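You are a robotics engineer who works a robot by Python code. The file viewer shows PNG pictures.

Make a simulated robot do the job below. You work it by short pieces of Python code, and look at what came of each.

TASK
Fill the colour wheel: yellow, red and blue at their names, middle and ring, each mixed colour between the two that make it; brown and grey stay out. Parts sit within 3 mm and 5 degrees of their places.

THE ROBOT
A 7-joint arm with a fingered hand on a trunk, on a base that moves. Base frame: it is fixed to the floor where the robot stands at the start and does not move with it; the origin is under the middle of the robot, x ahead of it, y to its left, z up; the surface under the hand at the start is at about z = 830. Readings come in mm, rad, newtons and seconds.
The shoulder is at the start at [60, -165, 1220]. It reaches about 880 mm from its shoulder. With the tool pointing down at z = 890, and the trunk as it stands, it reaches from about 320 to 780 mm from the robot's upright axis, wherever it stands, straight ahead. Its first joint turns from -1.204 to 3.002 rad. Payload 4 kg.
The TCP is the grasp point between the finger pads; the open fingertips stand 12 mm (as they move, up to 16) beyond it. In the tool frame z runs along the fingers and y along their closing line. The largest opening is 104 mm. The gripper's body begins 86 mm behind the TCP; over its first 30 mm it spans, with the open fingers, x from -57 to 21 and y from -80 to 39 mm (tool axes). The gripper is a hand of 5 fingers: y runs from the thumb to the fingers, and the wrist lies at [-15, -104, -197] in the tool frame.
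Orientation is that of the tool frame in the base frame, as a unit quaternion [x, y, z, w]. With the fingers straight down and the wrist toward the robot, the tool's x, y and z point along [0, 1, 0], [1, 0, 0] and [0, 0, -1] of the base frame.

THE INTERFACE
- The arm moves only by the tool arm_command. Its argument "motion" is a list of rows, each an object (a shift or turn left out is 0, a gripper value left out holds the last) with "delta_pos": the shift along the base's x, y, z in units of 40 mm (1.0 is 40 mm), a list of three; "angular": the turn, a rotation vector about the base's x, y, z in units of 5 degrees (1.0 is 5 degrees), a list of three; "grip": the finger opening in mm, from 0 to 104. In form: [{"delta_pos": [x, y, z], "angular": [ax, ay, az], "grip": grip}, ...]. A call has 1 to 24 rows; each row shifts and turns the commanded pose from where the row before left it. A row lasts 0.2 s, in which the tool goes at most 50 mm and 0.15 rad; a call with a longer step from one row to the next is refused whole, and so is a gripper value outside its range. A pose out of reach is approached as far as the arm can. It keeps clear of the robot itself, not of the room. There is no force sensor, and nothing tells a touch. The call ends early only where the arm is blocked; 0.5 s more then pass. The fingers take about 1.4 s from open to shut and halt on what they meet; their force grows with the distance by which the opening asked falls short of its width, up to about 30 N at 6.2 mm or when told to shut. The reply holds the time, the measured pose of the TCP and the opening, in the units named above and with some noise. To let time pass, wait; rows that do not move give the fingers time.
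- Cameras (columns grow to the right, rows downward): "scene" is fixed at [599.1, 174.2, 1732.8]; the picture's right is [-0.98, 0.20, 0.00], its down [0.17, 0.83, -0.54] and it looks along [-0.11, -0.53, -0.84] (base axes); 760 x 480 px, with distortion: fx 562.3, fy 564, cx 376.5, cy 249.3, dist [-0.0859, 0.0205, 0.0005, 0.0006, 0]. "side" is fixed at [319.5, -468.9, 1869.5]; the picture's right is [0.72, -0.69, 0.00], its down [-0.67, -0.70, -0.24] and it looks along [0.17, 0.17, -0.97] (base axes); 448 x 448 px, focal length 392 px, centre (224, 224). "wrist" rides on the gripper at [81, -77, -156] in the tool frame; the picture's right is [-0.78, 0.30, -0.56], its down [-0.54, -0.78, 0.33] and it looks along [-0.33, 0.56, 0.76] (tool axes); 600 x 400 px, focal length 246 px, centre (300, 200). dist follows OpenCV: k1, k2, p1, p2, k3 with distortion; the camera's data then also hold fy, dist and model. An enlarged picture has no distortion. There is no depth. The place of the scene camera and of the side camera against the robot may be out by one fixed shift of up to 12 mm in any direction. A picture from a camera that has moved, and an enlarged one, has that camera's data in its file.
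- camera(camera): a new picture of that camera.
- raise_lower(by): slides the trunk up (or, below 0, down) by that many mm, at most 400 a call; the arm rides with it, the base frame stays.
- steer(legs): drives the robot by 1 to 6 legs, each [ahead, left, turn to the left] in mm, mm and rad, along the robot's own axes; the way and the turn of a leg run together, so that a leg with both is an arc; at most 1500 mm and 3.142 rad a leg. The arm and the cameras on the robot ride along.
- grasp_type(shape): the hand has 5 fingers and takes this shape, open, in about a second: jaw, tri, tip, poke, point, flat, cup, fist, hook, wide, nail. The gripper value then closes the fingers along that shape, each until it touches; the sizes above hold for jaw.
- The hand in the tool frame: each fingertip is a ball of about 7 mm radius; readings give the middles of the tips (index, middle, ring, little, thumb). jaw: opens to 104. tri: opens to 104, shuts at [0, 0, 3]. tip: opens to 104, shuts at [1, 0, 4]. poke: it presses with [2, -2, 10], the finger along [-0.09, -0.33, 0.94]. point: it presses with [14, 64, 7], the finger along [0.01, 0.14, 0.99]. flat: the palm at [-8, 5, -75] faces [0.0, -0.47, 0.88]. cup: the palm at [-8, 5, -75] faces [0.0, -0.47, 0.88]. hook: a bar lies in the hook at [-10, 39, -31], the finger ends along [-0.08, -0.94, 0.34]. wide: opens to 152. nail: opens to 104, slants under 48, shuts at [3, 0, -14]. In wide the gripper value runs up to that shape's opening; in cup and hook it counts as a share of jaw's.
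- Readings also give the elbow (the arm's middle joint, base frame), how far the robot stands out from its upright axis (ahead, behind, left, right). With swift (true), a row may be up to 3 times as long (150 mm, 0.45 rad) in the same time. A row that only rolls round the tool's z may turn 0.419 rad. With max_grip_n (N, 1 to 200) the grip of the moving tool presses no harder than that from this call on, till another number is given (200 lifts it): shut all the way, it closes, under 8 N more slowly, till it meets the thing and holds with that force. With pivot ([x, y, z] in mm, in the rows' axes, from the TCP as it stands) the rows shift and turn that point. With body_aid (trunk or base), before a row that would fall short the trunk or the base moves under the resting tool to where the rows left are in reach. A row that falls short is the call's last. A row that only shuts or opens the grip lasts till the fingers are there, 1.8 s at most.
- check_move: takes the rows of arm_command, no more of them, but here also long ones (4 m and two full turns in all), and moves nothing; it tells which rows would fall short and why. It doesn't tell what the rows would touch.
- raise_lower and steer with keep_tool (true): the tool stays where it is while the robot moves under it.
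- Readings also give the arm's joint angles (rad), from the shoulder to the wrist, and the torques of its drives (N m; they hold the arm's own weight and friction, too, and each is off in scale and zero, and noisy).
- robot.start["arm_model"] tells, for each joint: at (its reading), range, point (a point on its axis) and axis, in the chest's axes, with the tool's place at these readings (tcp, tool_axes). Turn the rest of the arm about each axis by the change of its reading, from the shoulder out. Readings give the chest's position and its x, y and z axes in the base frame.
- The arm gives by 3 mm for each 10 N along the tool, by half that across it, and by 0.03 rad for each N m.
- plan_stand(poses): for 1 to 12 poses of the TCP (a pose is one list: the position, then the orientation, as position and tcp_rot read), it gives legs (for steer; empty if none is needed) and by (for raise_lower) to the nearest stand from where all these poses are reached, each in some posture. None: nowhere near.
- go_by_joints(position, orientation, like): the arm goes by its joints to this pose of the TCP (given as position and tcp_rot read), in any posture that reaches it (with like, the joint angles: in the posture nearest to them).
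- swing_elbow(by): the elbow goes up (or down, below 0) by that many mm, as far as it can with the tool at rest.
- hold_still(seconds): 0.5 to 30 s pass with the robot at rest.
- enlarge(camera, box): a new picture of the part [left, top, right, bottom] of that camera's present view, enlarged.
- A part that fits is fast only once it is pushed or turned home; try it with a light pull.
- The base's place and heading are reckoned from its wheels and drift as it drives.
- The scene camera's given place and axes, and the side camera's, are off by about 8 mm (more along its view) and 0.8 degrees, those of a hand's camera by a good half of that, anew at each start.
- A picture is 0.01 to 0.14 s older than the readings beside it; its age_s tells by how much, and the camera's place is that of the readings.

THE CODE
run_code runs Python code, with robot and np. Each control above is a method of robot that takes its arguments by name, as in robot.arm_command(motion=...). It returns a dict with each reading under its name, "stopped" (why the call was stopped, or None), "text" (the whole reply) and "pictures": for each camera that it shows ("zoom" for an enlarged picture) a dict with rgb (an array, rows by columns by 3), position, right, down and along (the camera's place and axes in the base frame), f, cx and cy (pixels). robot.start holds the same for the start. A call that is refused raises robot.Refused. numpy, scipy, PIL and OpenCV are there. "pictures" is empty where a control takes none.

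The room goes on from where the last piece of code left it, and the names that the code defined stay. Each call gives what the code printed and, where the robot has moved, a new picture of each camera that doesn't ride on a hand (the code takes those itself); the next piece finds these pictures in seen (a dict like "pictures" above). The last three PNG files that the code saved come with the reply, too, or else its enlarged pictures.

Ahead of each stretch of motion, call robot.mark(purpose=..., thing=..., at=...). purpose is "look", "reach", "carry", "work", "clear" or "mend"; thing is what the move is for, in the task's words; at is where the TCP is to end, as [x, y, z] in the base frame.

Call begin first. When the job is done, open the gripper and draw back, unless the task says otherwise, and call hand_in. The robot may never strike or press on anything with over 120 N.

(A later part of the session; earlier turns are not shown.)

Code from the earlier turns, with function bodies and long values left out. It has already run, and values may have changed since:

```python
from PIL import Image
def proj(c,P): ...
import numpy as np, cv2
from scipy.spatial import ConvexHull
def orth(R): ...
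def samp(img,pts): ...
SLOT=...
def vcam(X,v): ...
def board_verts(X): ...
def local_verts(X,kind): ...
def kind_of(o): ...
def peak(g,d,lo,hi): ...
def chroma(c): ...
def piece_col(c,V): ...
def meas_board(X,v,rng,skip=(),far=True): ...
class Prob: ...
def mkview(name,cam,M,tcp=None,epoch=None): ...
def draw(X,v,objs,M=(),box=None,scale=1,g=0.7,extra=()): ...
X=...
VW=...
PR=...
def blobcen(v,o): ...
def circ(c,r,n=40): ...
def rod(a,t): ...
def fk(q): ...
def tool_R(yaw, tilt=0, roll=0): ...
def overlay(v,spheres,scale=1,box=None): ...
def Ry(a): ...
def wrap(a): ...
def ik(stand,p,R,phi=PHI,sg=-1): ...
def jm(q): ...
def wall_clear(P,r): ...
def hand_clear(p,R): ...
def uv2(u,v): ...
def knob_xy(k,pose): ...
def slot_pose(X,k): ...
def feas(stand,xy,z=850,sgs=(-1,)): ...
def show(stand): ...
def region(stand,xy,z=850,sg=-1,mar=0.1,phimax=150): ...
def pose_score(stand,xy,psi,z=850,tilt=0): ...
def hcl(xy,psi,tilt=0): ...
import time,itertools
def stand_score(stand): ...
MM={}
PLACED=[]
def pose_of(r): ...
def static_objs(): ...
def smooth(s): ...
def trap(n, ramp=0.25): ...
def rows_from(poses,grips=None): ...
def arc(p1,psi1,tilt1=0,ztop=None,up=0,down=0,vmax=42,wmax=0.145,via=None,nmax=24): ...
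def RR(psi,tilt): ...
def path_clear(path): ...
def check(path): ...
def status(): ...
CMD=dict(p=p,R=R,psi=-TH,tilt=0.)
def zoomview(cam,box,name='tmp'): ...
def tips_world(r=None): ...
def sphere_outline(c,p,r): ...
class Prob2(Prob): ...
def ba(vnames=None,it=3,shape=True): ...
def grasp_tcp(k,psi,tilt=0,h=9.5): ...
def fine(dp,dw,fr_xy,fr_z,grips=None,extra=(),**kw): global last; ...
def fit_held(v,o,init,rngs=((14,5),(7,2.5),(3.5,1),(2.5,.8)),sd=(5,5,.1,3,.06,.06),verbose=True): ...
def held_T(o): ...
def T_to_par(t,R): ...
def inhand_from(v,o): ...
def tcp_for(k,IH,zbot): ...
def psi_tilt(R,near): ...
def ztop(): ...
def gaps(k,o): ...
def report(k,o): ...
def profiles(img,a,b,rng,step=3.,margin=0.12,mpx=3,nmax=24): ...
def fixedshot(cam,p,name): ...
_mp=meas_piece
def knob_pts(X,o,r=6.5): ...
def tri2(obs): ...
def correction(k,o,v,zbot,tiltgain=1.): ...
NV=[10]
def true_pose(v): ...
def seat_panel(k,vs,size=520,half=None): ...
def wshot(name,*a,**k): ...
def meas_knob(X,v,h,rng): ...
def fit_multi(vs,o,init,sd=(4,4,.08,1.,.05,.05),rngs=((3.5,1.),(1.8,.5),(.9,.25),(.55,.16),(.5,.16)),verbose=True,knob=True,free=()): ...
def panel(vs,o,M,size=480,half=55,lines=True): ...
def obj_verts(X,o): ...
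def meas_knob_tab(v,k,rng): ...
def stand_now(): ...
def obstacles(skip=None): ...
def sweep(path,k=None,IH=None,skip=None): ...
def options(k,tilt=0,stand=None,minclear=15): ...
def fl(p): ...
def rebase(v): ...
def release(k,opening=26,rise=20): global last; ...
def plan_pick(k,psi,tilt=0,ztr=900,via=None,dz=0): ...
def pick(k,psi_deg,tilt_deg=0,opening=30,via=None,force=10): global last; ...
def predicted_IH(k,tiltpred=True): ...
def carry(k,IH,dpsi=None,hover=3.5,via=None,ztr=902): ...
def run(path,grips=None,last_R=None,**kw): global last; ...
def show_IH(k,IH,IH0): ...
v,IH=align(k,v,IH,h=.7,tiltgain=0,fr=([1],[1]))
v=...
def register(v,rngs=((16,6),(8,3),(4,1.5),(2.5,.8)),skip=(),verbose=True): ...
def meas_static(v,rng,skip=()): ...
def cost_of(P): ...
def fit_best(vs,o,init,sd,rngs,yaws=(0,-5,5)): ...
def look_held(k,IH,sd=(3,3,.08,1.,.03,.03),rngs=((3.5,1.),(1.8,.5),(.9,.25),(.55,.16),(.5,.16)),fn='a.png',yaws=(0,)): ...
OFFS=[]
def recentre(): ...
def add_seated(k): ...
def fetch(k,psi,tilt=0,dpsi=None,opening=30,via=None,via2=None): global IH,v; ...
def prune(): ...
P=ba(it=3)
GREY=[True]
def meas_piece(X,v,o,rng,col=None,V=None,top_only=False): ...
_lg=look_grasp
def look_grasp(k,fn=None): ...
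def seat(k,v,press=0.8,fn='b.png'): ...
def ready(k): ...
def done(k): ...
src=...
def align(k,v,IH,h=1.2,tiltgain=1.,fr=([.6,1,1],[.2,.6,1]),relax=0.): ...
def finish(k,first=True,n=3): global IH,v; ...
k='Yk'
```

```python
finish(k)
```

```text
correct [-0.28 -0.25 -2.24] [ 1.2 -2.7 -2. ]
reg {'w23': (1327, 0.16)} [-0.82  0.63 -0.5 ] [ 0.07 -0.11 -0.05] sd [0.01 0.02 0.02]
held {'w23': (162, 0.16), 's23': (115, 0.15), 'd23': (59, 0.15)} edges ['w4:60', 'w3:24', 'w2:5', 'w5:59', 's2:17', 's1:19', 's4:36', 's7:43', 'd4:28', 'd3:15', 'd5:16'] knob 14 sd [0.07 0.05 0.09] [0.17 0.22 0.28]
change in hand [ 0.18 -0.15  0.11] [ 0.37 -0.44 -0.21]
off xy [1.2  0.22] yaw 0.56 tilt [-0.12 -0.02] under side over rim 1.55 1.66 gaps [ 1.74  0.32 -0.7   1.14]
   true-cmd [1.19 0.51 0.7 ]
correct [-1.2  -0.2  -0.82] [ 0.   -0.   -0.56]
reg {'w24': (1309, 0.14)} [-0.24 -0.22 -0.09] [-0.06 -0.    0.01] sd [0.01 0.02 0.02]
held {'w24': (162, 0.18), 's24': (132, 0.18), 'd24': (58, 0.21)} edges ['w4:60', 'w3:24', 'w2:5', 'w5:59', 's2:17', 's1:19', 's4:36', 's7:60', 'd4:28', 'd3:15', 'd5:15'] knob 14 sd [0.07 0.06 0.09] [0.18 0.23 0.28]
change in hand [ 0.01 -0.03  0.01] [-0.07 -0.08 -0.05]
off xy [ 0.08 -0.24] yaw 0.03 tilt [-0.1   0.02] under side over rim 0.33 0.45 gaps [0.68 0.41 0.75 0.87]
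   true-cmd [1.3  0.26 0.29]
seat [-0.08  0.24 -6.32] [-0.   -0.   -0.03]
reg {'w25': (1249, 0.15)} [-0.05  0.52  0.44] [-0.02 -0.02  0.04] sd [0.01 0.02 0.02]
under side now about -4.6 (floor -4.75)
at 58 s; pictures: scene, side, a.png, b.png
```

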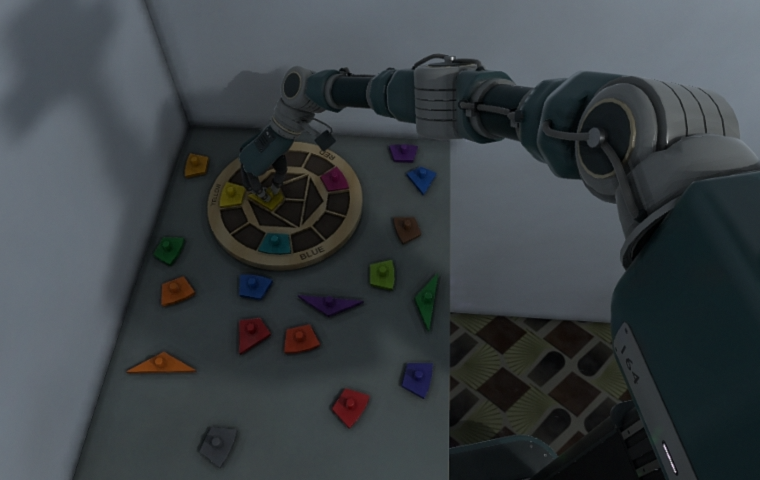

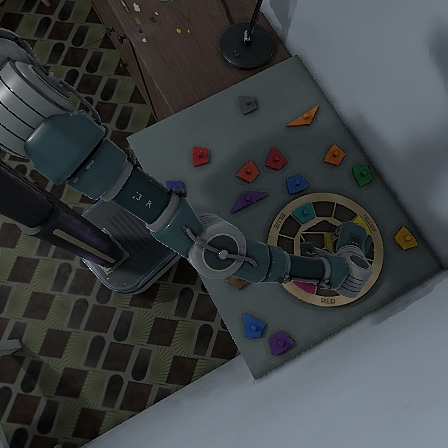

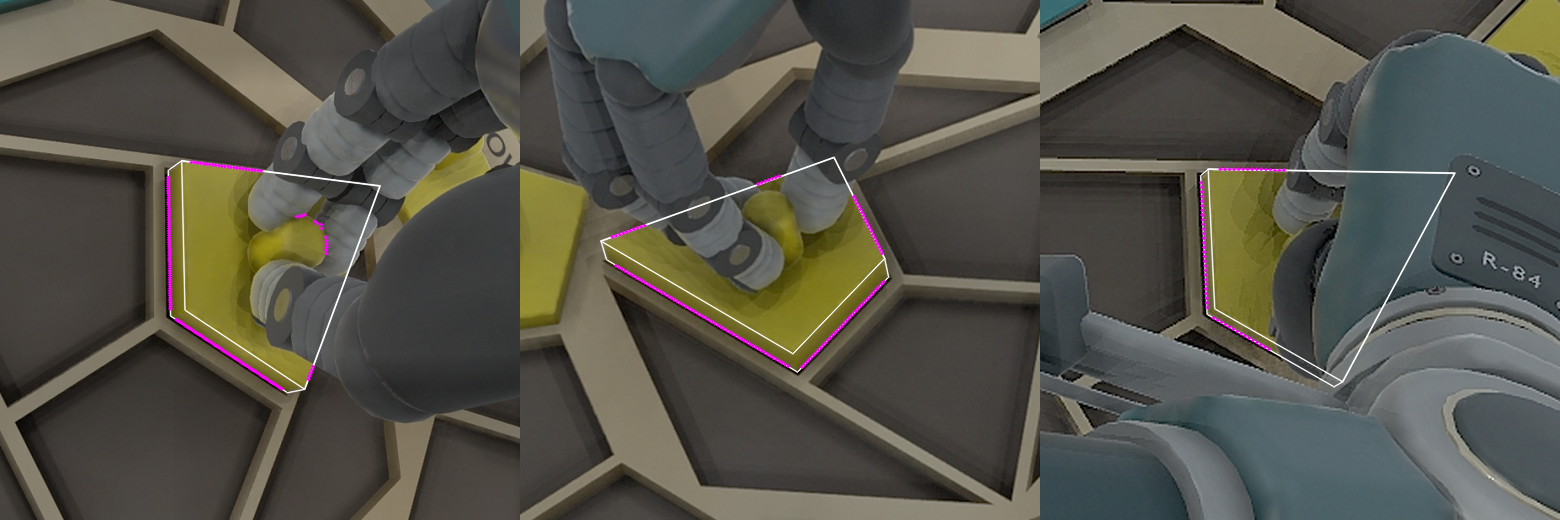

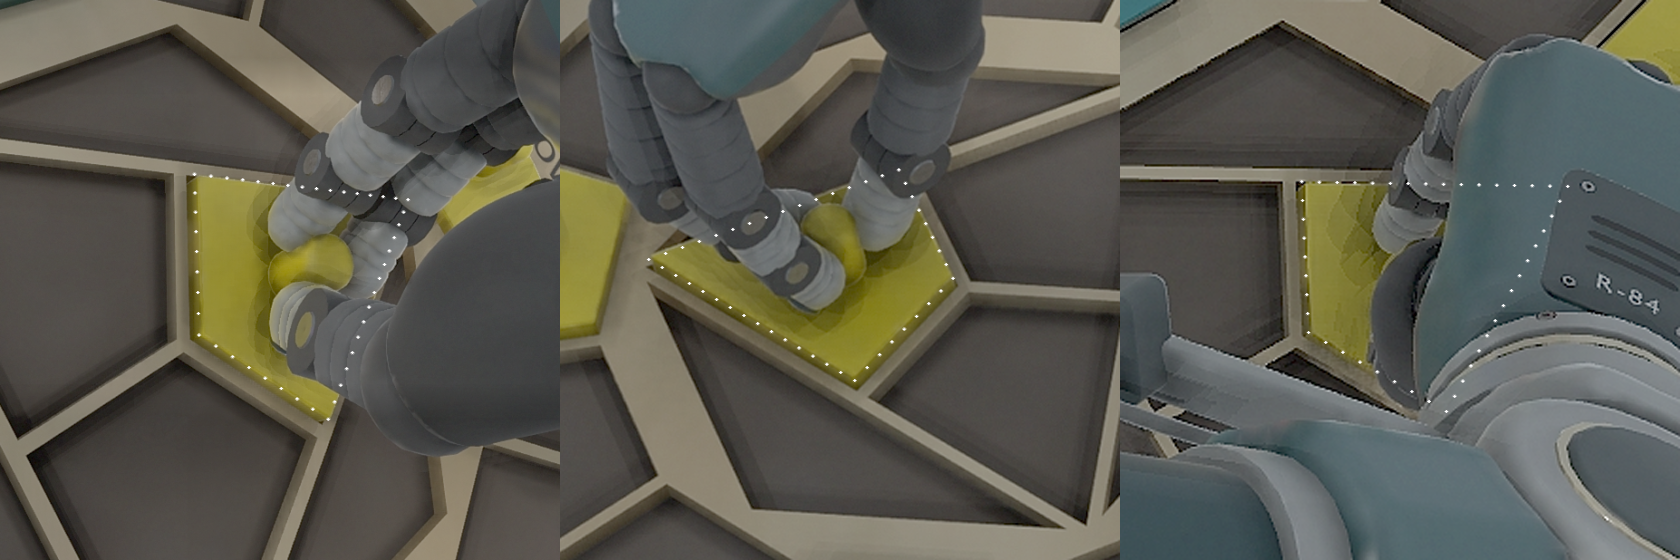

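```python
def recentre():
    if OFFS: CMD['p']=CMD['p']+.45*np.mean(OFFS,0); OFFS.clear()
done('Yk'); k='BV'; fetch(k,65)
```

```text
reach 13 every row is in reach {'knobs': np.float64(12.6), 'piece_wall': 1000, 'low': 1000, 'hand_wall': 68}
t 66.7 pos [ 466.9 -112.1  851.8] err [0.76 1.51 1.02] rot err deg [ 0.19  0.18 -0.05] w 6.8 tips [[8.4, 2.8, 1.3], [-9.1, 11.3, 4.3], [1.1, -10.6, 1.9]]
   q [-0.757, 0.892, -0.22, 2.047, 0.88, -0.459, -0.588] elbow [180.3, -340.2, 1224.8] elbow wall 171 chest z 1395.0
reg {'w26': (87, 0.19)} [-0.57 -0.51 -0.82] [-0.03  0.05 -0.06] sd [0.15 0.13 0.27]
held {'w26': (148, 0.27)} edges ['w1:10', 'w0:10', 'w11:46', 'w10:27', 'w9:27', 'w8:20'] knob 8 sd [0.13 0.05 0.21] [0.18 0.24 0.24]
moved at closing [ 2.55 -0.83 -0.58] [-6.3  -0.08  0.13] true-cmd [0.08 0.98 0.83]
carry 11 every row is in reach {'knobs': np.float64(24.2), 'piece_wall': 227, 'low': 867, 'hand_wall': 102}
t 70.4 pos [ 565.3 -435.4  875.1] err [-0.18 -0.4   0.71] rot err deg [-0.06  0.36  0.29] w 4.3 tips [[7.8, 4.0, 2.5], [-9.1, 11.3, 4.3], [-0.8, -9.6, 3.2]]
   q [-0.511, 1.068, 0.12, 1.22, 2.039, -0.866, -1.555] elbow [256.1, -377.3, 1245.7] elbow wall 156 chest z 1395.0
reg {'w27': (899, 0.16)} [ 0.39 -1.61 -0.79] [-0.16  0.03  0.06] sd [0.03 0.03 0.03]
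held {'w27': (181, 0.17), 's27': (123, 0.27), 'd27': (55, 0.35)} edges ['w1:13', 'w0:10', 'w11:40', 'w10:37', 'w9:36', 'w8:28', 's5:22', 's10:18', 's9:22', 's8:20', 's7:41', 'd11:8', 'd10:14', 'd9:16', 'd8:14', 'd1:3'] knob 17 sd [0.05 0.04 0.09] [0.13 0.21 0.23]
change in hand [-0.67 -0.26 -0.1 ] [0.69 0.54 2.24]
off xy [-0.41 -0.5 ] yaw 0.99 tilt [0.41 2.53] under side over rim 2.03 4.81 gaps [ 1.03  0.35  0.53  0.76 -0.35  0.23]
   knob in tool [-3.18  1.3   5.79] turn from predicted [ 1.43  1.81 -0.68] normal [-0.026  0.029 -0.999]
   true-cmd [ 0.37 -0.21 -0.  ]
at 70 s; pictures: scene, side, c.png, a.png
```

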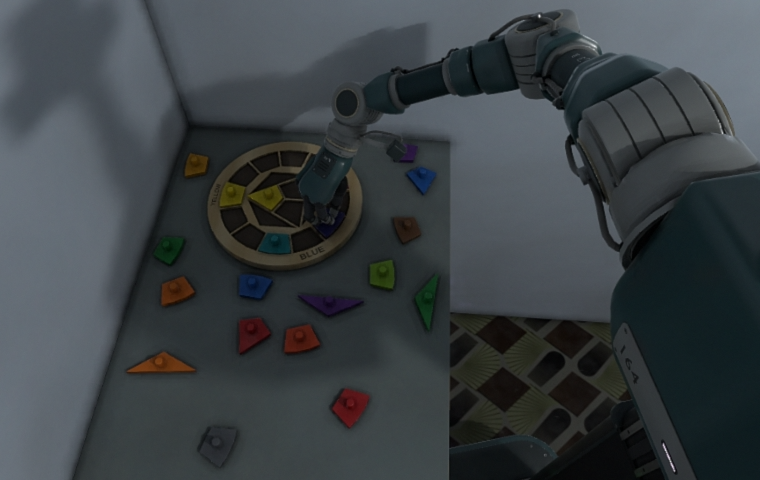

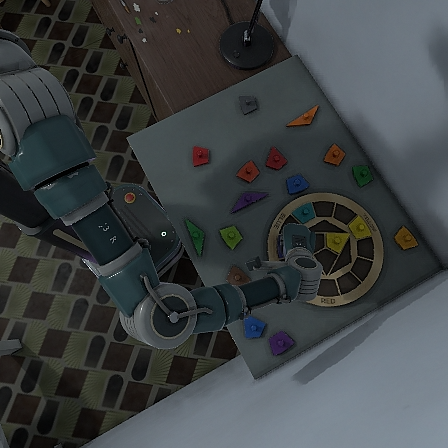

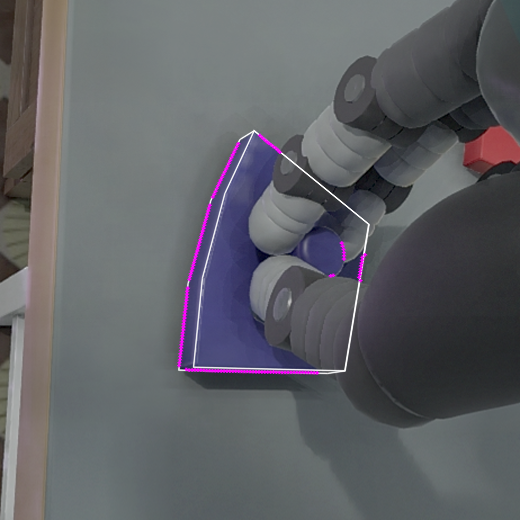

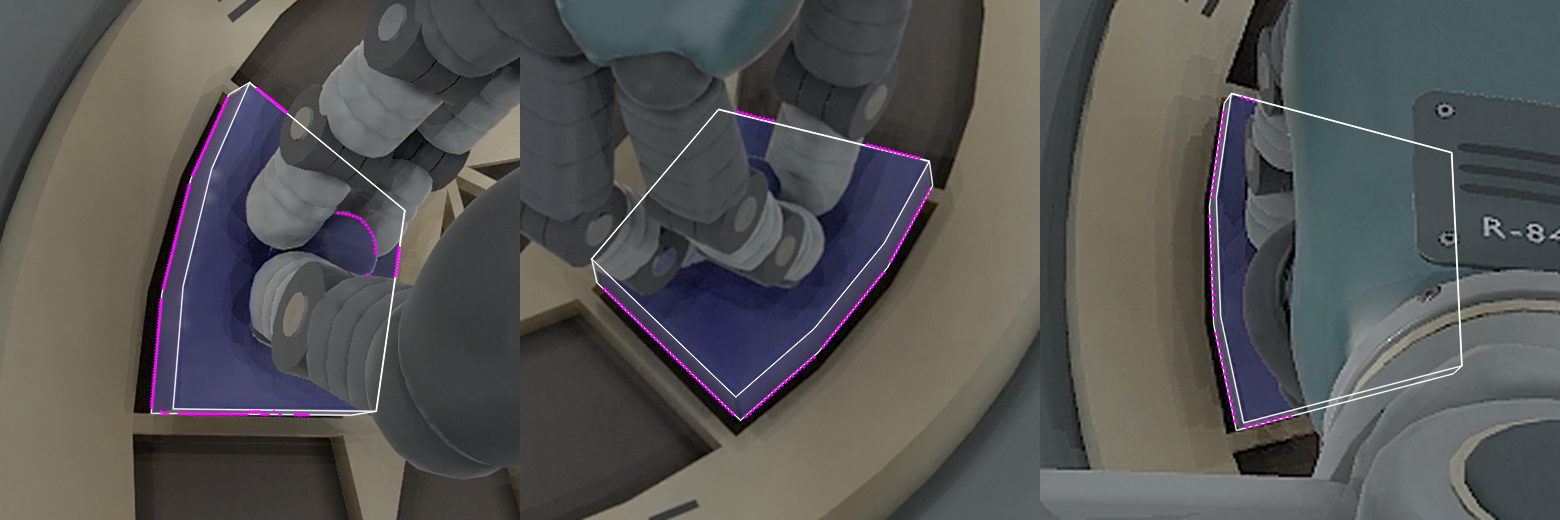

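```python
def finish(k,first=True,n=3):
    global v,IH
    for i in range(n):
        if i==0 and first: v,IH=align(k,v,IH,h=1.1,relax=.3)
        else: v,IH=align(k,v,IH,h=.8,tiltgain=0,fr=([1],[1]))
        if ready(k): v=seat(k,v,press=1.2); return True
    return False
finish(k)
```

```text
correct [-0.46  0.66 -2.42] [-0.43 -2.53 -0.99]
reg {'w28': (881, 0.18)} [ 0.71  0.73 -0.63] [ 0.02  0.   -0.  ] sd [0.03 0.03 0.03]
held {'w28': (192, 0.25), 's28': (117, 0.48), 'd28': (49, 0.29)} edges ['w1:14', 'w0:13', 'w11:53', 'w10:37', 'w9:36', 'w8:23', 's5:17', 's10:17', 's9:21', 's8:20', 's7:42', 'd11:4', 'd10:13', 'd9:15', 'd8:14', 'd1:3'] knob 16 sd [0.05 0.04 0.08] [0.13 0.2  0.21]
change in hand [-0.14 -0.   -0.09] [ 2.32 -0.16 -0.18]
off xy [-0.57 -0.06] yaw 1.91 tilt [ 0.39 -0.31] under side over rim 1.53 2.07 gaps [ 0.66 -0.53 -0.08  0.48 -0.45  0.34]
   true-cmd [-0.22 -0.4   0.79]
correct [ 0.63  0.15 -0.99] [ 0.01  0.01 -1.91]
reg {'w29': (883, 0.15)} [ 1.2  -0.73 -0.44] [-0.06 -0.01  0.07] sd [0.02 0.03 0.03]
held {'w29': (155, 0.23), 's29': (121, 0.26), 'd29': (41, 0.33)} edges ['w1:14', 'w0:13', 'w11:24', 'w10:37', 'w9:37', 'w8:15', 's5:20', 's10:18', 's9:21', 's8:20', 's7:42', 'd11:3', 'd10:9', 'd9:12', 'd8:14', 'd1:3'] knob 15 sd [0.05 0.04 0.08] [0.12 0.21 0.21]
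change in hand [-0.01  0.06  0.  ] [-0.09  0.04 -0.1 ]
off xy [0.08 0.21] yaw 0.2 tilt [ 0.06 -0.28] under side over rim 0.59 0.91 gaps [0.46 0.43 0.52 0.63 0.84 0.65]
   true-cmd [-0.08 -0.11  0.75]
seat [-0.07 -0.2  -6.7 ] [ 0.   0.  -0.2]
reg {'w30': (866, 0.18)} [-0.41 -0.72 -1.34] [-0.05  0.06  0.04] sd [0.02 0.03 0.03]
under side now about -4.85 (floor -4.75)
at 73 s; pictures: scene, side, a.png, b.png
```

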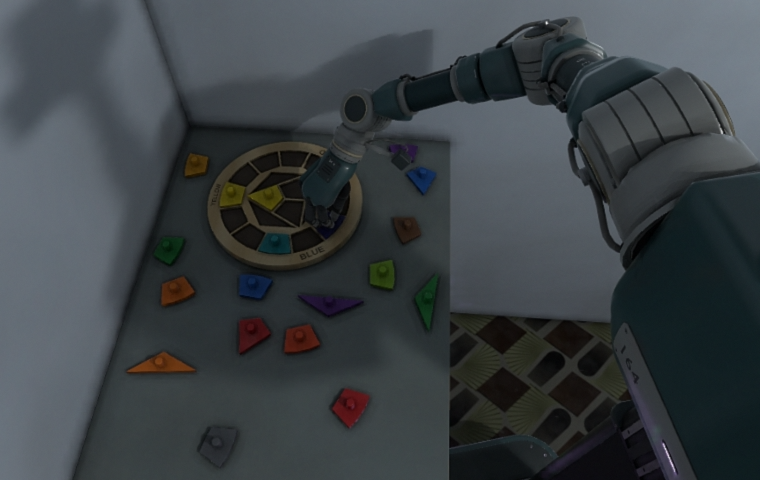

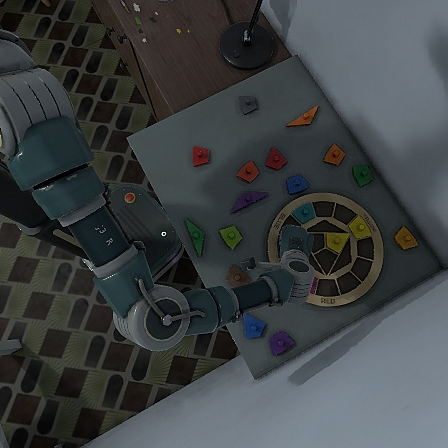

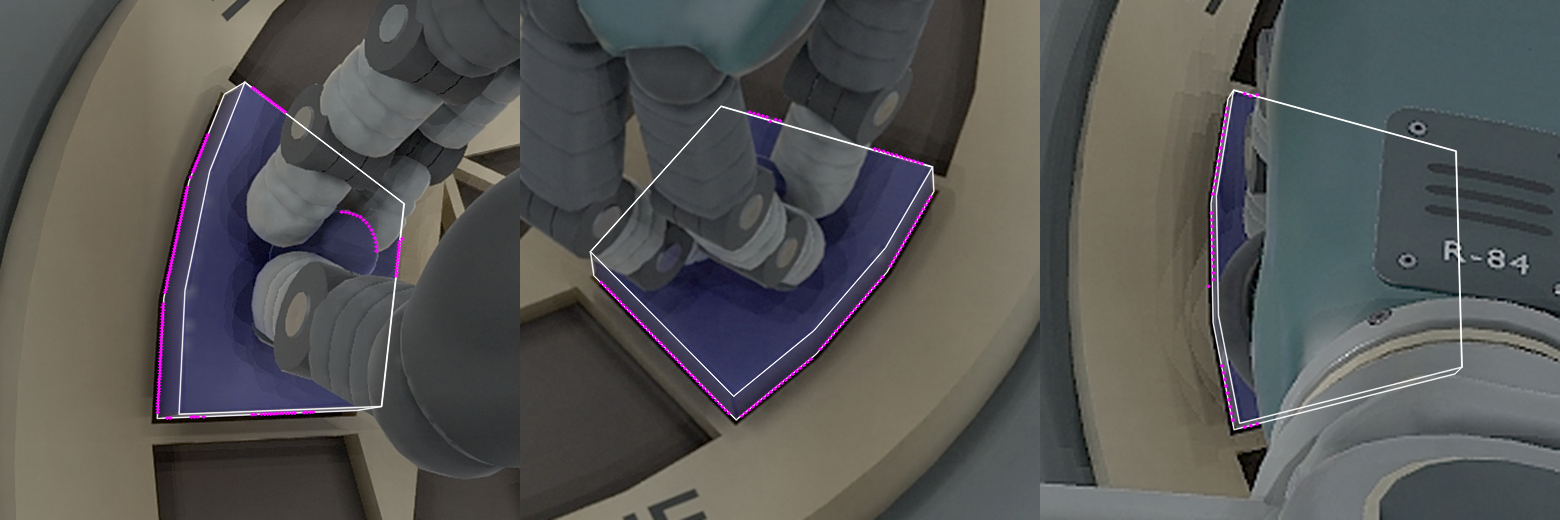

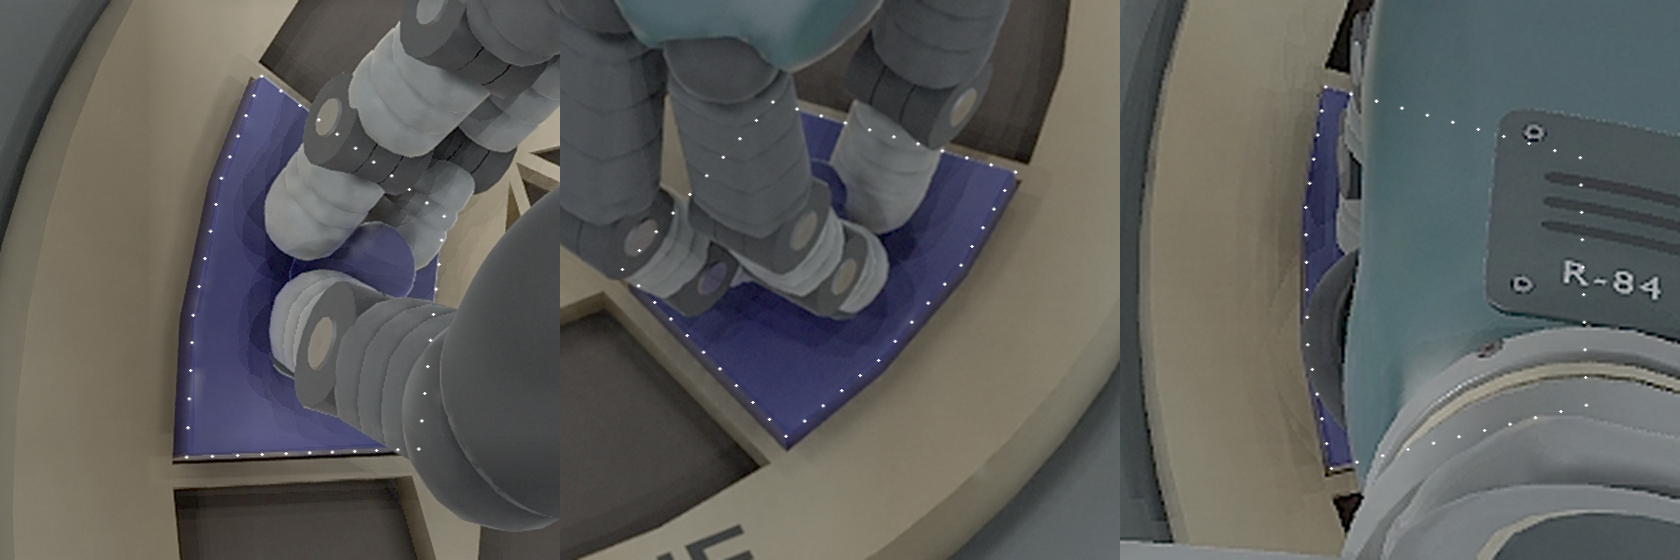

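```python
def fetch(k,psi,tilt=0,dpsi=None,opening=24,via=None,via2=None,force=7.8,hover=None):
    global v,IH
    if not pick(k,psi,tilt,opening,via,force): return False
    v,IH0=look_grasp(k,'c.png'); IH0=(IH0[0]+[0,0,.5],IH0[1]); OFFS.append(true_pose(v)[0]-CMD['p'])
    if not carry(k,IH0,dpsi,via=via2,hover=hover or (6 if SLOT[k][0]=='T' else 3.5)): IH=IH0; return False
    v,IH=look_held(k,IH0,yaws=(0,-3,3)); show_IH(k,IH,IH0); print('   true-cmd',OFFS[-1].round(2)); return True
done('BV'); k='B'; fetch(k,85,dpsi=-144)
```

```text
reach 8 every row is in reach {'knobs': np.float64(12.2), 'piece_wall': 1000, 'low': 1000, 'hand_wall': 105}
t 77.8 pos [ 721.2 -335.   852.6] err [0.82 1.04 1.82] rot err deg [0.15 0.21 0.26] w 2.1 tips [[8.9, 8.0, 4.4], [-8.2, 8.9, 4.5], [0.2, -13.5, 3.2]]
   q [0.415, 0.812, -0.421, 0.778, 1.669, -1.264, -1.815] elbow [428.0, -322.6, 1181.8] elbow wall 254 chest z 1396.5
reg {'w31': (796, 0.68)} [ 0.94 -0.59  0.62] [ 0.05  0.05 -0.05] sd [0.04 0.03 0.04]
held {'w31': (120, 0.26)} edges ['w0:11', 'w5:9', 'w9:25', 'w8:26', 'w7:49'] knob 0 sd [0.13 0.09 0.23] [0.24 0.25 0.25]
moved at closing [ 0.04 -0.25 -0.06] [0.1  0.16 0.2 ] true-cmd [0.65 0.21 0.73]
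carry 22 every row is in reach {'knobs': np.float64(11.4), 'piece_wall': 196, 'low': 879, 'hand_wall': 157}
t 82.7 pos [ 615.7 -407.4  873.5] err [ 0.38  0.69 -0.28] rot err deg [0.2  0.1  0.33] w 2.5 tips [[8.9, 8.0, 4.4], [-8.7, 8.7, 3.9], [-0.2, -11.9, 3.2]]
   q [-0.269, 0.541, 0.215, 1.679, -0.045, -1.279, 1.279] elbow [258.2, -257.4, 1109.9] elbow wall 272 chest z 1393.8
reg {'w32': (941, 0.23)} [ 0.11  0.61 -0.6 ] [-0.01  0.01  0.  ] sd [0.04 0.03 0.06]
held {'w32': (152, 0.18), 's32': (121, 0.18), 'd32': (20, 0.38)} edges ['w0:13', 'w5:6', 'w10:25', 'w9:36', 'w8:35', 'w7:17', 's0:4', 's5:10', 's10:22', 's9:25', 's8:22', 's1:38', 'd11:13', 'd10:7'] knob 20 sd [0.05 0.07 0.11] [0.11 0.18 0.18]
change in hand [-0.99 -0.36  0.35] [-1.88  1.77  2.71]
off xy [-0.63  0.04] yaw -1.61 tilt [1.93 2.79] under side over rim 2.22 6.01 gaps [ 0.65  0.79  0.17 -0.36 -0.3   0.32]
   knob in tool [0.15 1.42 4.75] turn from predicted [ 2.41 -2.17  1.87] normal [ 0.036  0.046 -0.998]
   true-cmd [0.4  0.34 0.17]
at 83 s; pictures: scene, side, c.png, a.png
```

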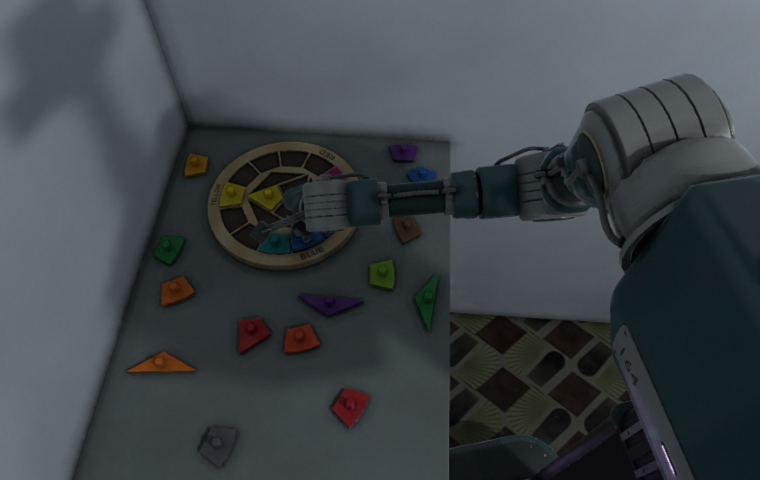

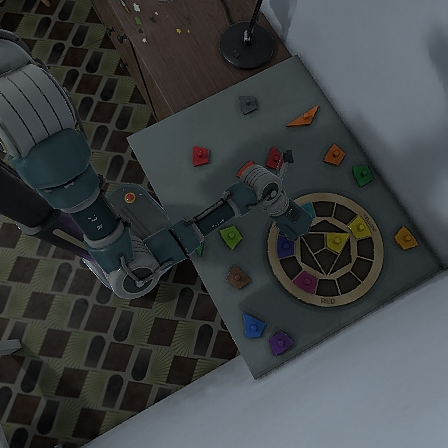

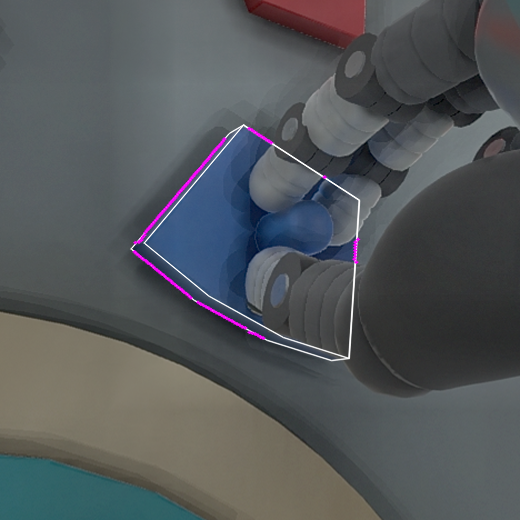

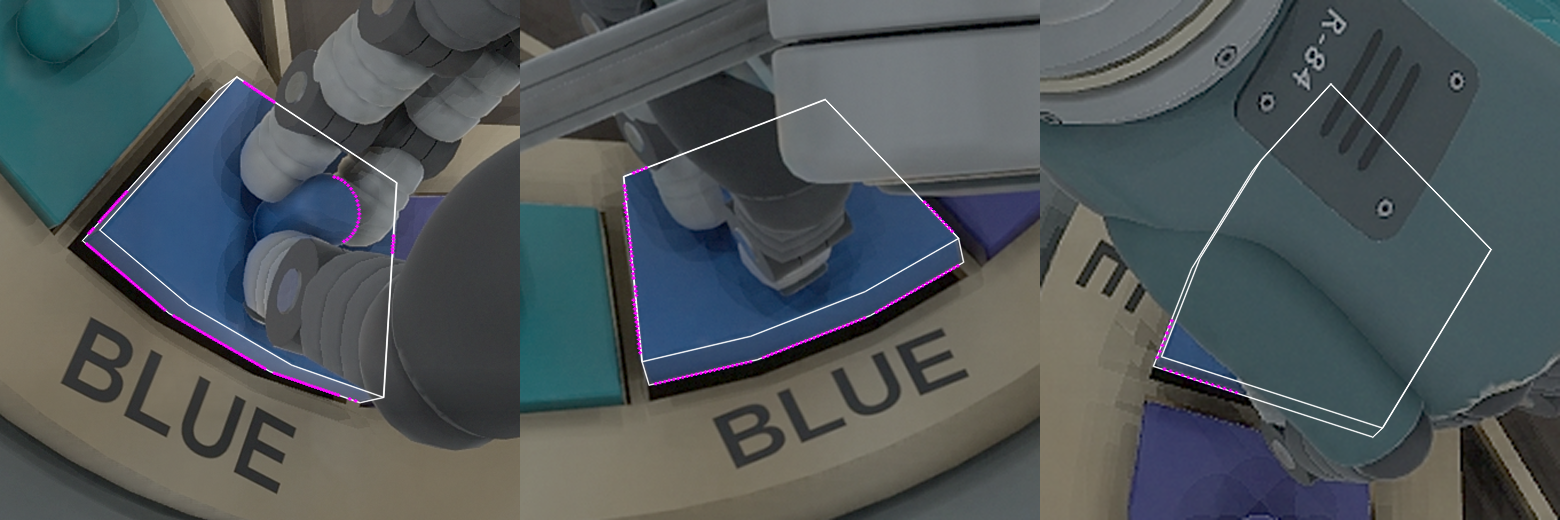

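```python
finish(k)
```

```text
correct [-0.36  0.78 -2.92] [-1.89 -2.82  1.61]
reg {'w33': (993, 0.19)} [ 0.97  0.12 -1.12] [0.03 0.02 0.03] sd [0.03 0.03 0.06]
held {'w33': (144, 0.12), 's33': (107, 0.1)} edges ['w0:13', 'w5:7', 'w10:17', 'w9:36', 'w8:35', 'w7:17', 's10:21', 's9:25', 's8:22', 's1:39'] knob 19 sd [0.06 0.1  0.15] [0.13 0.21 0.21]
change in hand [-0.06 -0.07 -0.1 ] [-0.23  0.12  0.21]
off xy [-0.22  0.07] yaw -0.5 tilt [0.1  0.11] under side over rim 1.36 1.53 gaps [0.71 0.64 0.43 0.26 0.39 0.58]
   true-cmd [0.09 0.38 0.57]
seat [ 0.21 -0.07 -7.37] [ 0.  -0.   0.5]
reg {'w34': (941, 0.18)} [-0.41  1.05 -1.25] [ 0.03  0.01 -0.18] sd [0.03 0.03 0.06]
under side now about -4.93 (floor -4.75)
at 85 s; pictures: scene, side, a.png, b.png
```

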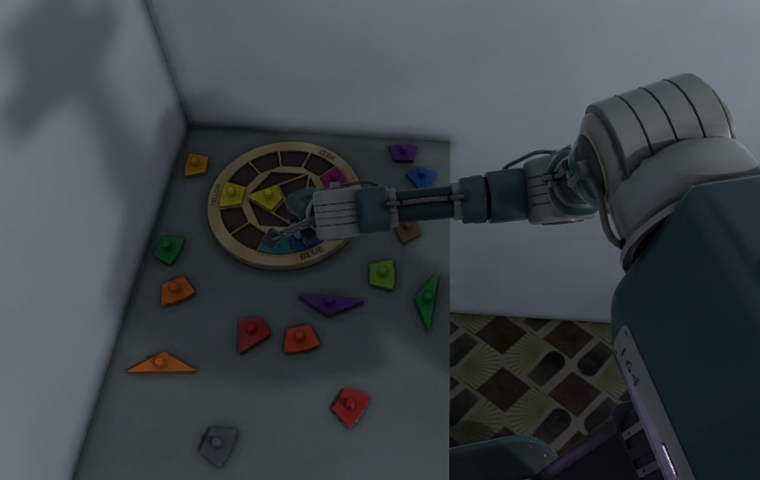

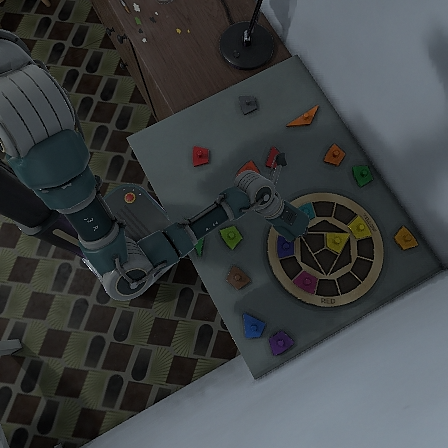

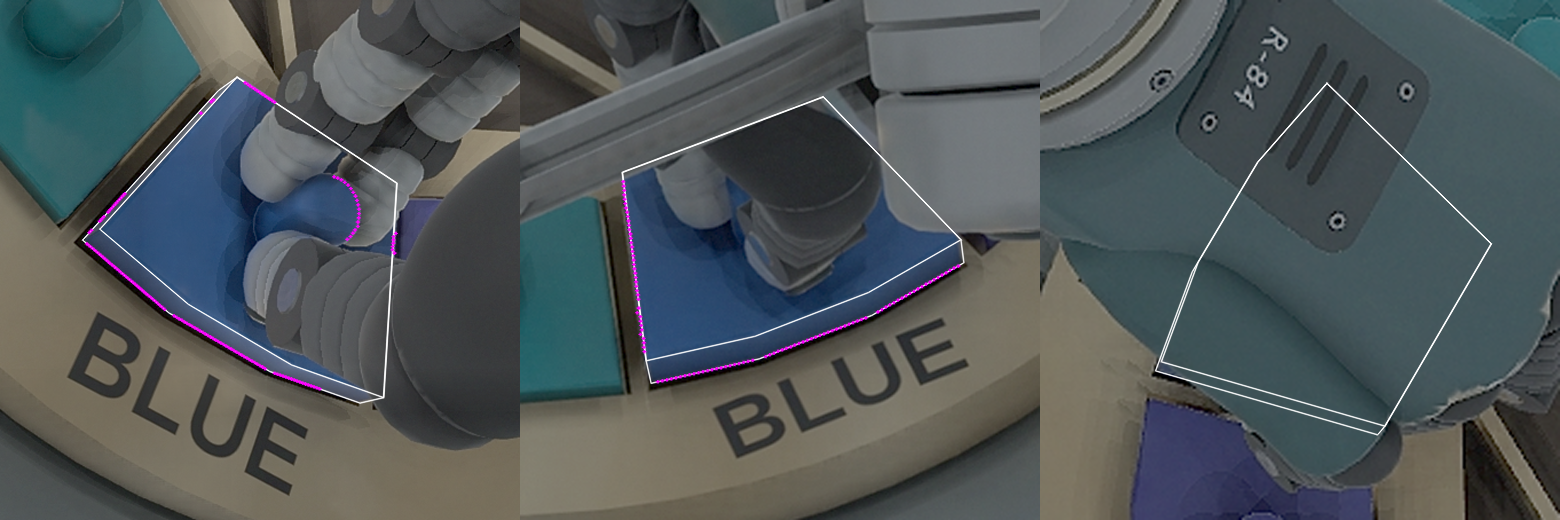

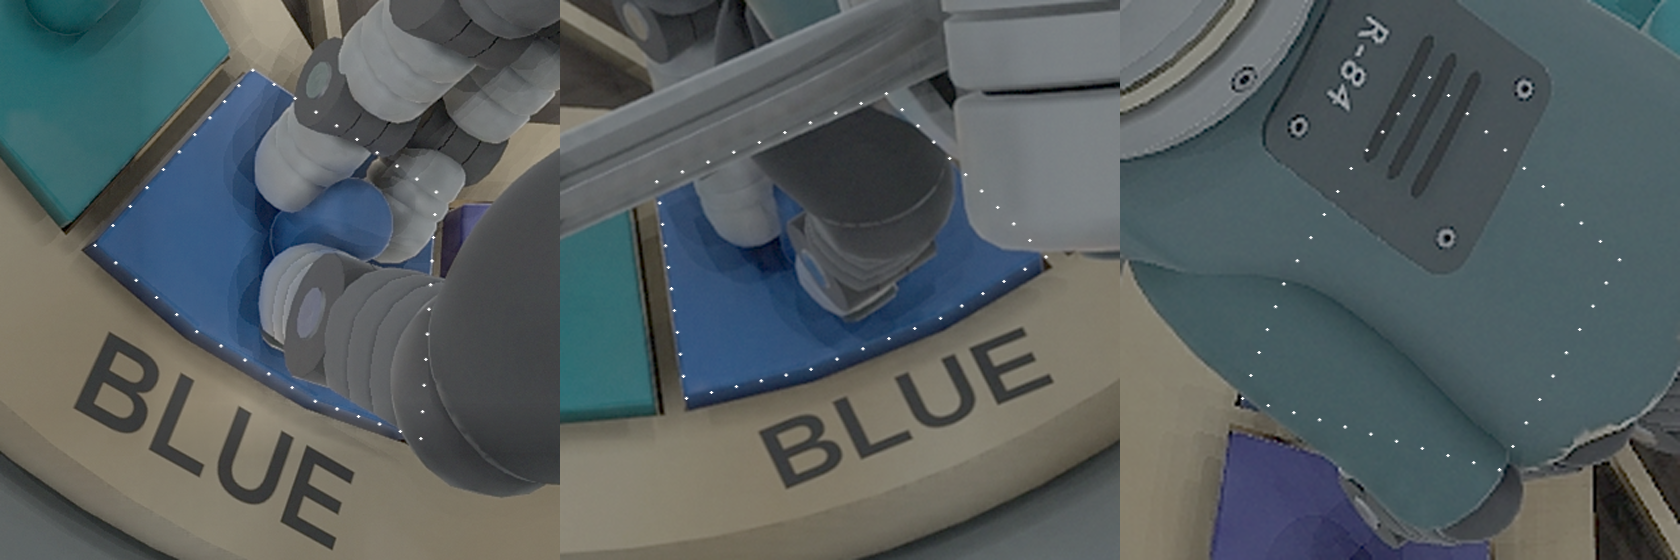

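```python
src=r'''
SSD={}
def register(v,rngs=((16,6),(8,3),(4,1.5),(2.5,.8)),skip=(),verbose=True):
    key='v_'+v['name']; S=[o for o in static_objs() if o[0]=='s' and o[2:] not in skip]
    pr={o:(X[o].copy(),SSD.get(o,np.array([.6,.6,.012]))) for o in S}; pr[key]=(np.zeros(6),[1.2,1.2,1.,.002,.002,.002])
    for rng,k in rngs:
        M=meas_static(v,max(rng,3),skip); S2=[o for o in S if any(m[1]==o for m in M)]
        P=Prob(X,{v['name']:v},M,[key]+S2,pr).solve(3,k)
    for o in S: X[o]=pr[o][0]
    MM[v['name']]=M
    if verbose: print('reg',P.stats(),X[key][:3].round(2),np.degrees(X[key][3:]).round(2),'sd',P.sd[key][:3].round(2))
    return P
def refit(verbose=True):
    P=ba(it=2)
    for o in P.free:
        if o[:2]=='s_':
            # spread relative to the board
            i=P.off[o]; b=P.off['board']; C=P.C; d=X[o][:2]-X['board'][:2]; J=np.zeros((3,len(C))); J[:,i:i+3]=np.eye(3); J[:,b:b+3]-=np.array([[1,0,-d[1]],[0,1,d[0]],[0,0,1]])
            SSD[o]=np.maximum(np.sqrt(np.diag(J@C@J.T)),[.1,.1,.003])
    if verbose:
        print('z',X['z'],'board',X['board'],'cam',X['cam_wrist'])
        print({o[2:]:((X[o]-slot_pose(X,o[2:]))*[1,1,57.3]).round(2).tolist() for o in P.free if o[:2]=='s_'})
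    return P
'''
open('lib19.py','w').write(src); exec(src)
t=time.time(); P=refit(); print(time.time()-t)
done('B'); k='Vt'; fetch(k,-55)
```

```text
z [829.986   7.821  18.255   4.713] board [ 643.84  -511.11    -0.258] cam [ 0.503 -2.312 -8.059 -0.004  0.004 -0.001  0.   ]
{'BG': [0.2, 0.41, -0.01], 'BV': [-0.09, 0.11, 0.35], 'RV': [-0.36, -0.49, -0.04], 'Y': [-0.54, -0.59, 0.2], 'Yk': [0.51, -0.2, -0.09]}
2.0891001224517822
reach 7 every row is in reach {'knobs': np.float64(12.3), 'piece_wall': 1000, 'low': 1000, 'hand_wall': 245}
t 90.8 pos [ 588.5 -272.6  851.2] err [-1.06 -0.04  0.09] rot err deg [-0.09 -0.13 -0.12] w 4.6 tips [[9.3, 6.4, 4.0], [-9.0, 10.9, 4.4], [0.4, -10.2, 2.9]]
   q [-0.363, 0.361, 0.016, 1.876, -0.3, -1.363, 1.414] elbow [221.7, -198.9, 1087.8] elbow wall 319 chest z 1396.2
reg {'w35': (1188, 0.26)} [-0.07 -0.37  0.31] [-0.02  0.05 -0.01] sd [0.03 0.03 0.04]
held {'w35': (152, 0.39)} edges ['w0:18', 'w5:60', 'w4:60'] knob 14 sd [0.13 0.15 0.26] [0.16 0.26 0.25]
moved at closing [-1.72 -0.98 -0.15] [-1.36 -0.11  0.1 ] true-cmd [-0.55  0.57  0.35]
carry 15 every row is in reach {'knobs': np.float64(11.2), 'piece_wall': 143, 'low': 875, 'hand_wall': 65}
t 94.6 pos [ 590.7 -496.7  875.6] err [ 1.04  0.47 -0.76] rot err deg [0.41 0.15 0.02] w 3.9 tips [[9.5, 5.3, 2.9], [-9.0, 10.9, 4.4], [-0.2, -8.9, 2.6]]
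   q [-0.106, 1.326, -0.681, 1.004, -0.337, 0.646, 1.381] elbow [321.7, -404.3, 1301.6] elbow wall 147 chest z 1396.7
reg {'w36': (1308, 0.17)} [ 1.68 -0.38 -1.07] [ 0.13 -0.03 -0.08] sd [0.03 0.03 0.04]
held {'w36': (107, 0.29), 's36': (129, 0.23), 'd36': (41, 0.16)} edges ['w0:18', 'w5:15', 'w4:50', 's0:43', 's2:26', 's4:60', 'd4:28', 'd0:13'] knob 24 sd [0.06 0.08 0.12] [0.08 0.18 0.3 ]
change in hand [ 0.17  0.3  -0.13] [0.7  0.79 0.52]
off xy [ 1.61 -0.02] yaw 0.78 tilt [1.24 0.71] under side over rim 4.17 6.34 gaps [ 1.03  2.06 -1.7 ]
   knob in tool [-1.41  2.65  5.06] turn from predicted [ 0.18  0.93 -0.7 ] normal [-0.013  0.005 -1.   ]
   true-cmd [ 1.51 -0.51 -0.41]
at 95 s; pictures: scene, side, c.png, a.png
```

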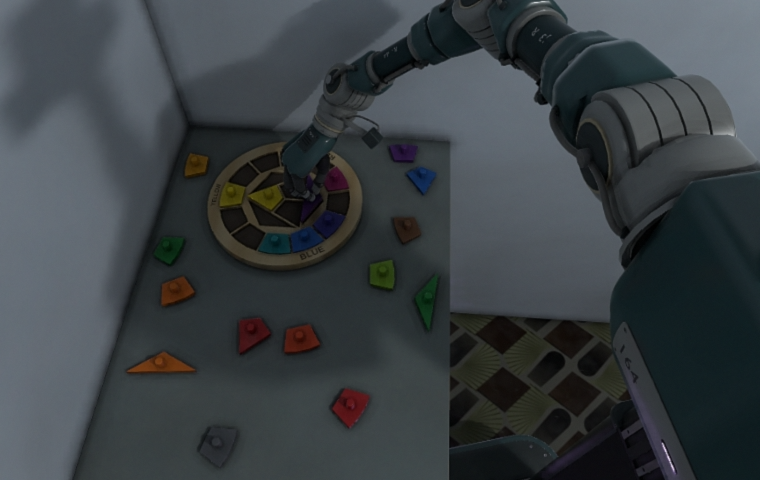

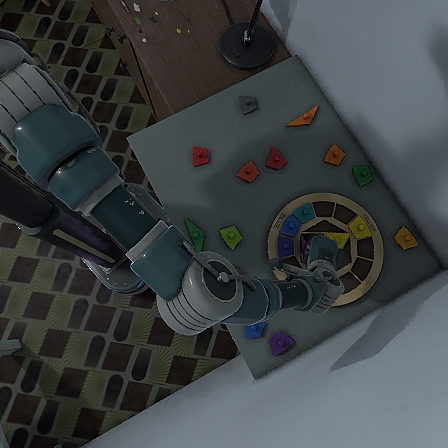

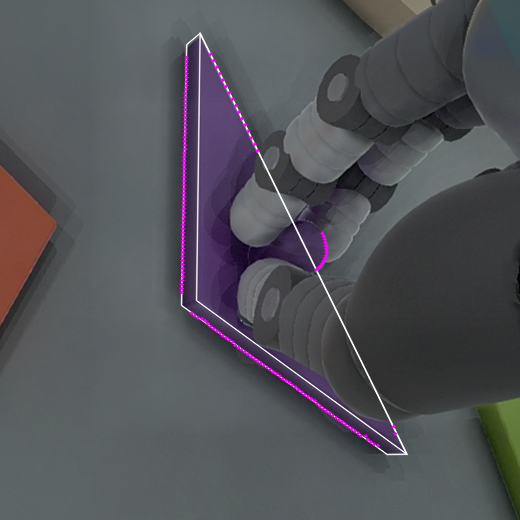

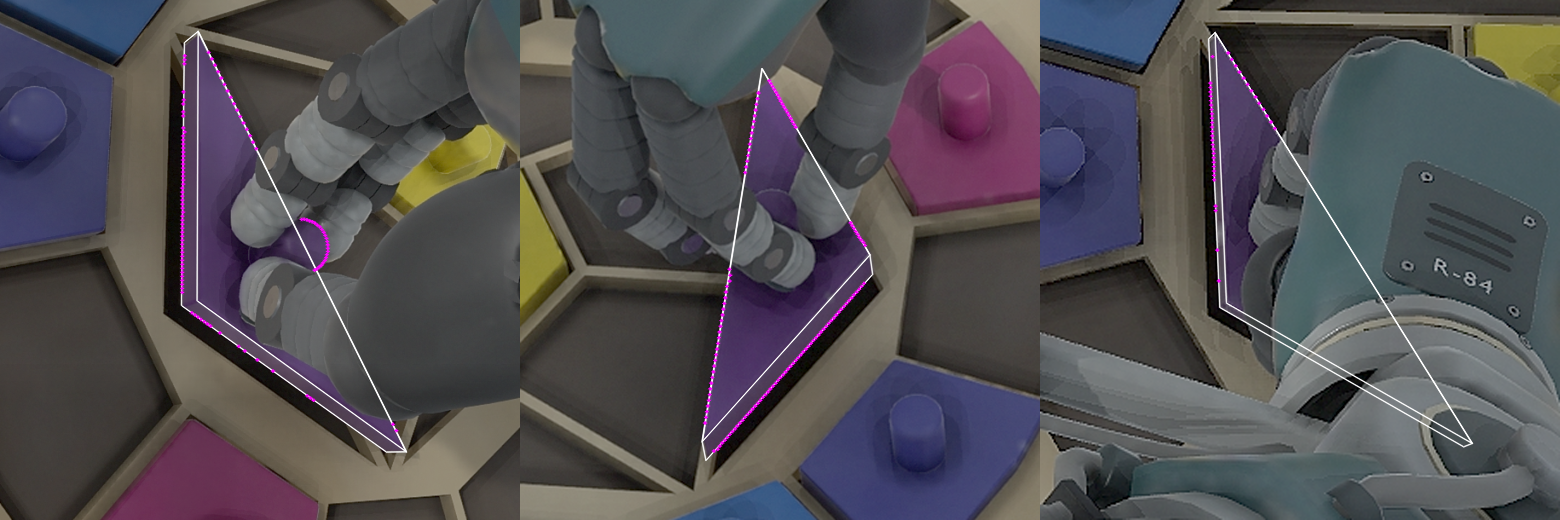

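```python
finish(k)
```

```text
correct [-1.51  0.4  -4.51] [-1.25 -0.7  -0.78]
reg {'w37': (1304, 0.19)} [ 0.14  0.08 -0.86] [ 0.02 -0.03  0.08] sd [0.03 0.03 0.04]
held {'w37': (85, 0.32), 's37': (117, 0.23), 'd37': (65, 0.23)} edges ['w4:43', 'w0:18', 's0:40', 's2:25', 's4:52', 'd4:52', 'd0:13'] knob 24 sd [0.07 0.08 0.12] [0.09 0.22 0.33]
change in hand [-0.44 -0.58 -0.31] [ 0.81 -0.68  0.71]
off xy [-0.81 -0.64] yaw 0.76 tilt [-0.73  0.55] under side over rim -0.06 1.7 gaps [-0.24 -0.43  0.48]
   true-cmd [ 0.71 -0.39 -0.2 ]
correct [ 0.82  0.68 -0.09] [-0.01 -0.01 -0.76]
reg {'w38': (1300, 0.17)} [ 0.85 -0.74 -1.13] [-0.08 -0.    0.06] sd [0.02 0.03 0.04]
held {'w38': (101, 0.33), 's38': (113, 0.24), 'd38': (58, 0.16)} edges ['w5:22', 'w4:39', 'w0:17', 's0:40', 's2:24', 's4:49', 'd4:45', 'd0:13'] knob 23 sd [0.06 0.08 0.11] [0.09 0.2  0.28]
change in hand [-0.1  -0.38  0.23] [-0.21 -0.6   1.27]
off xy [-0.36 -0.  ] yaw -0.09 tilt [-1.51  1.96] under side over rim -0.92 3.2 gaps [0.4  0.25 0.94]
   true-cmd [0.51 0.05 0.23]
seat [ 0.35 -0.   -7.36] [0.   0.   0.09]
reg {'w39': (1285, 0.17)} [-0.7  -0.16 -0.51] [-0.11  0.05 -0.07] sd [0.02 0.03 0.04]
under side now about -4.97 (floor -4.75)
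at 98 s; pictures: scene, side, a.png, b.png
```

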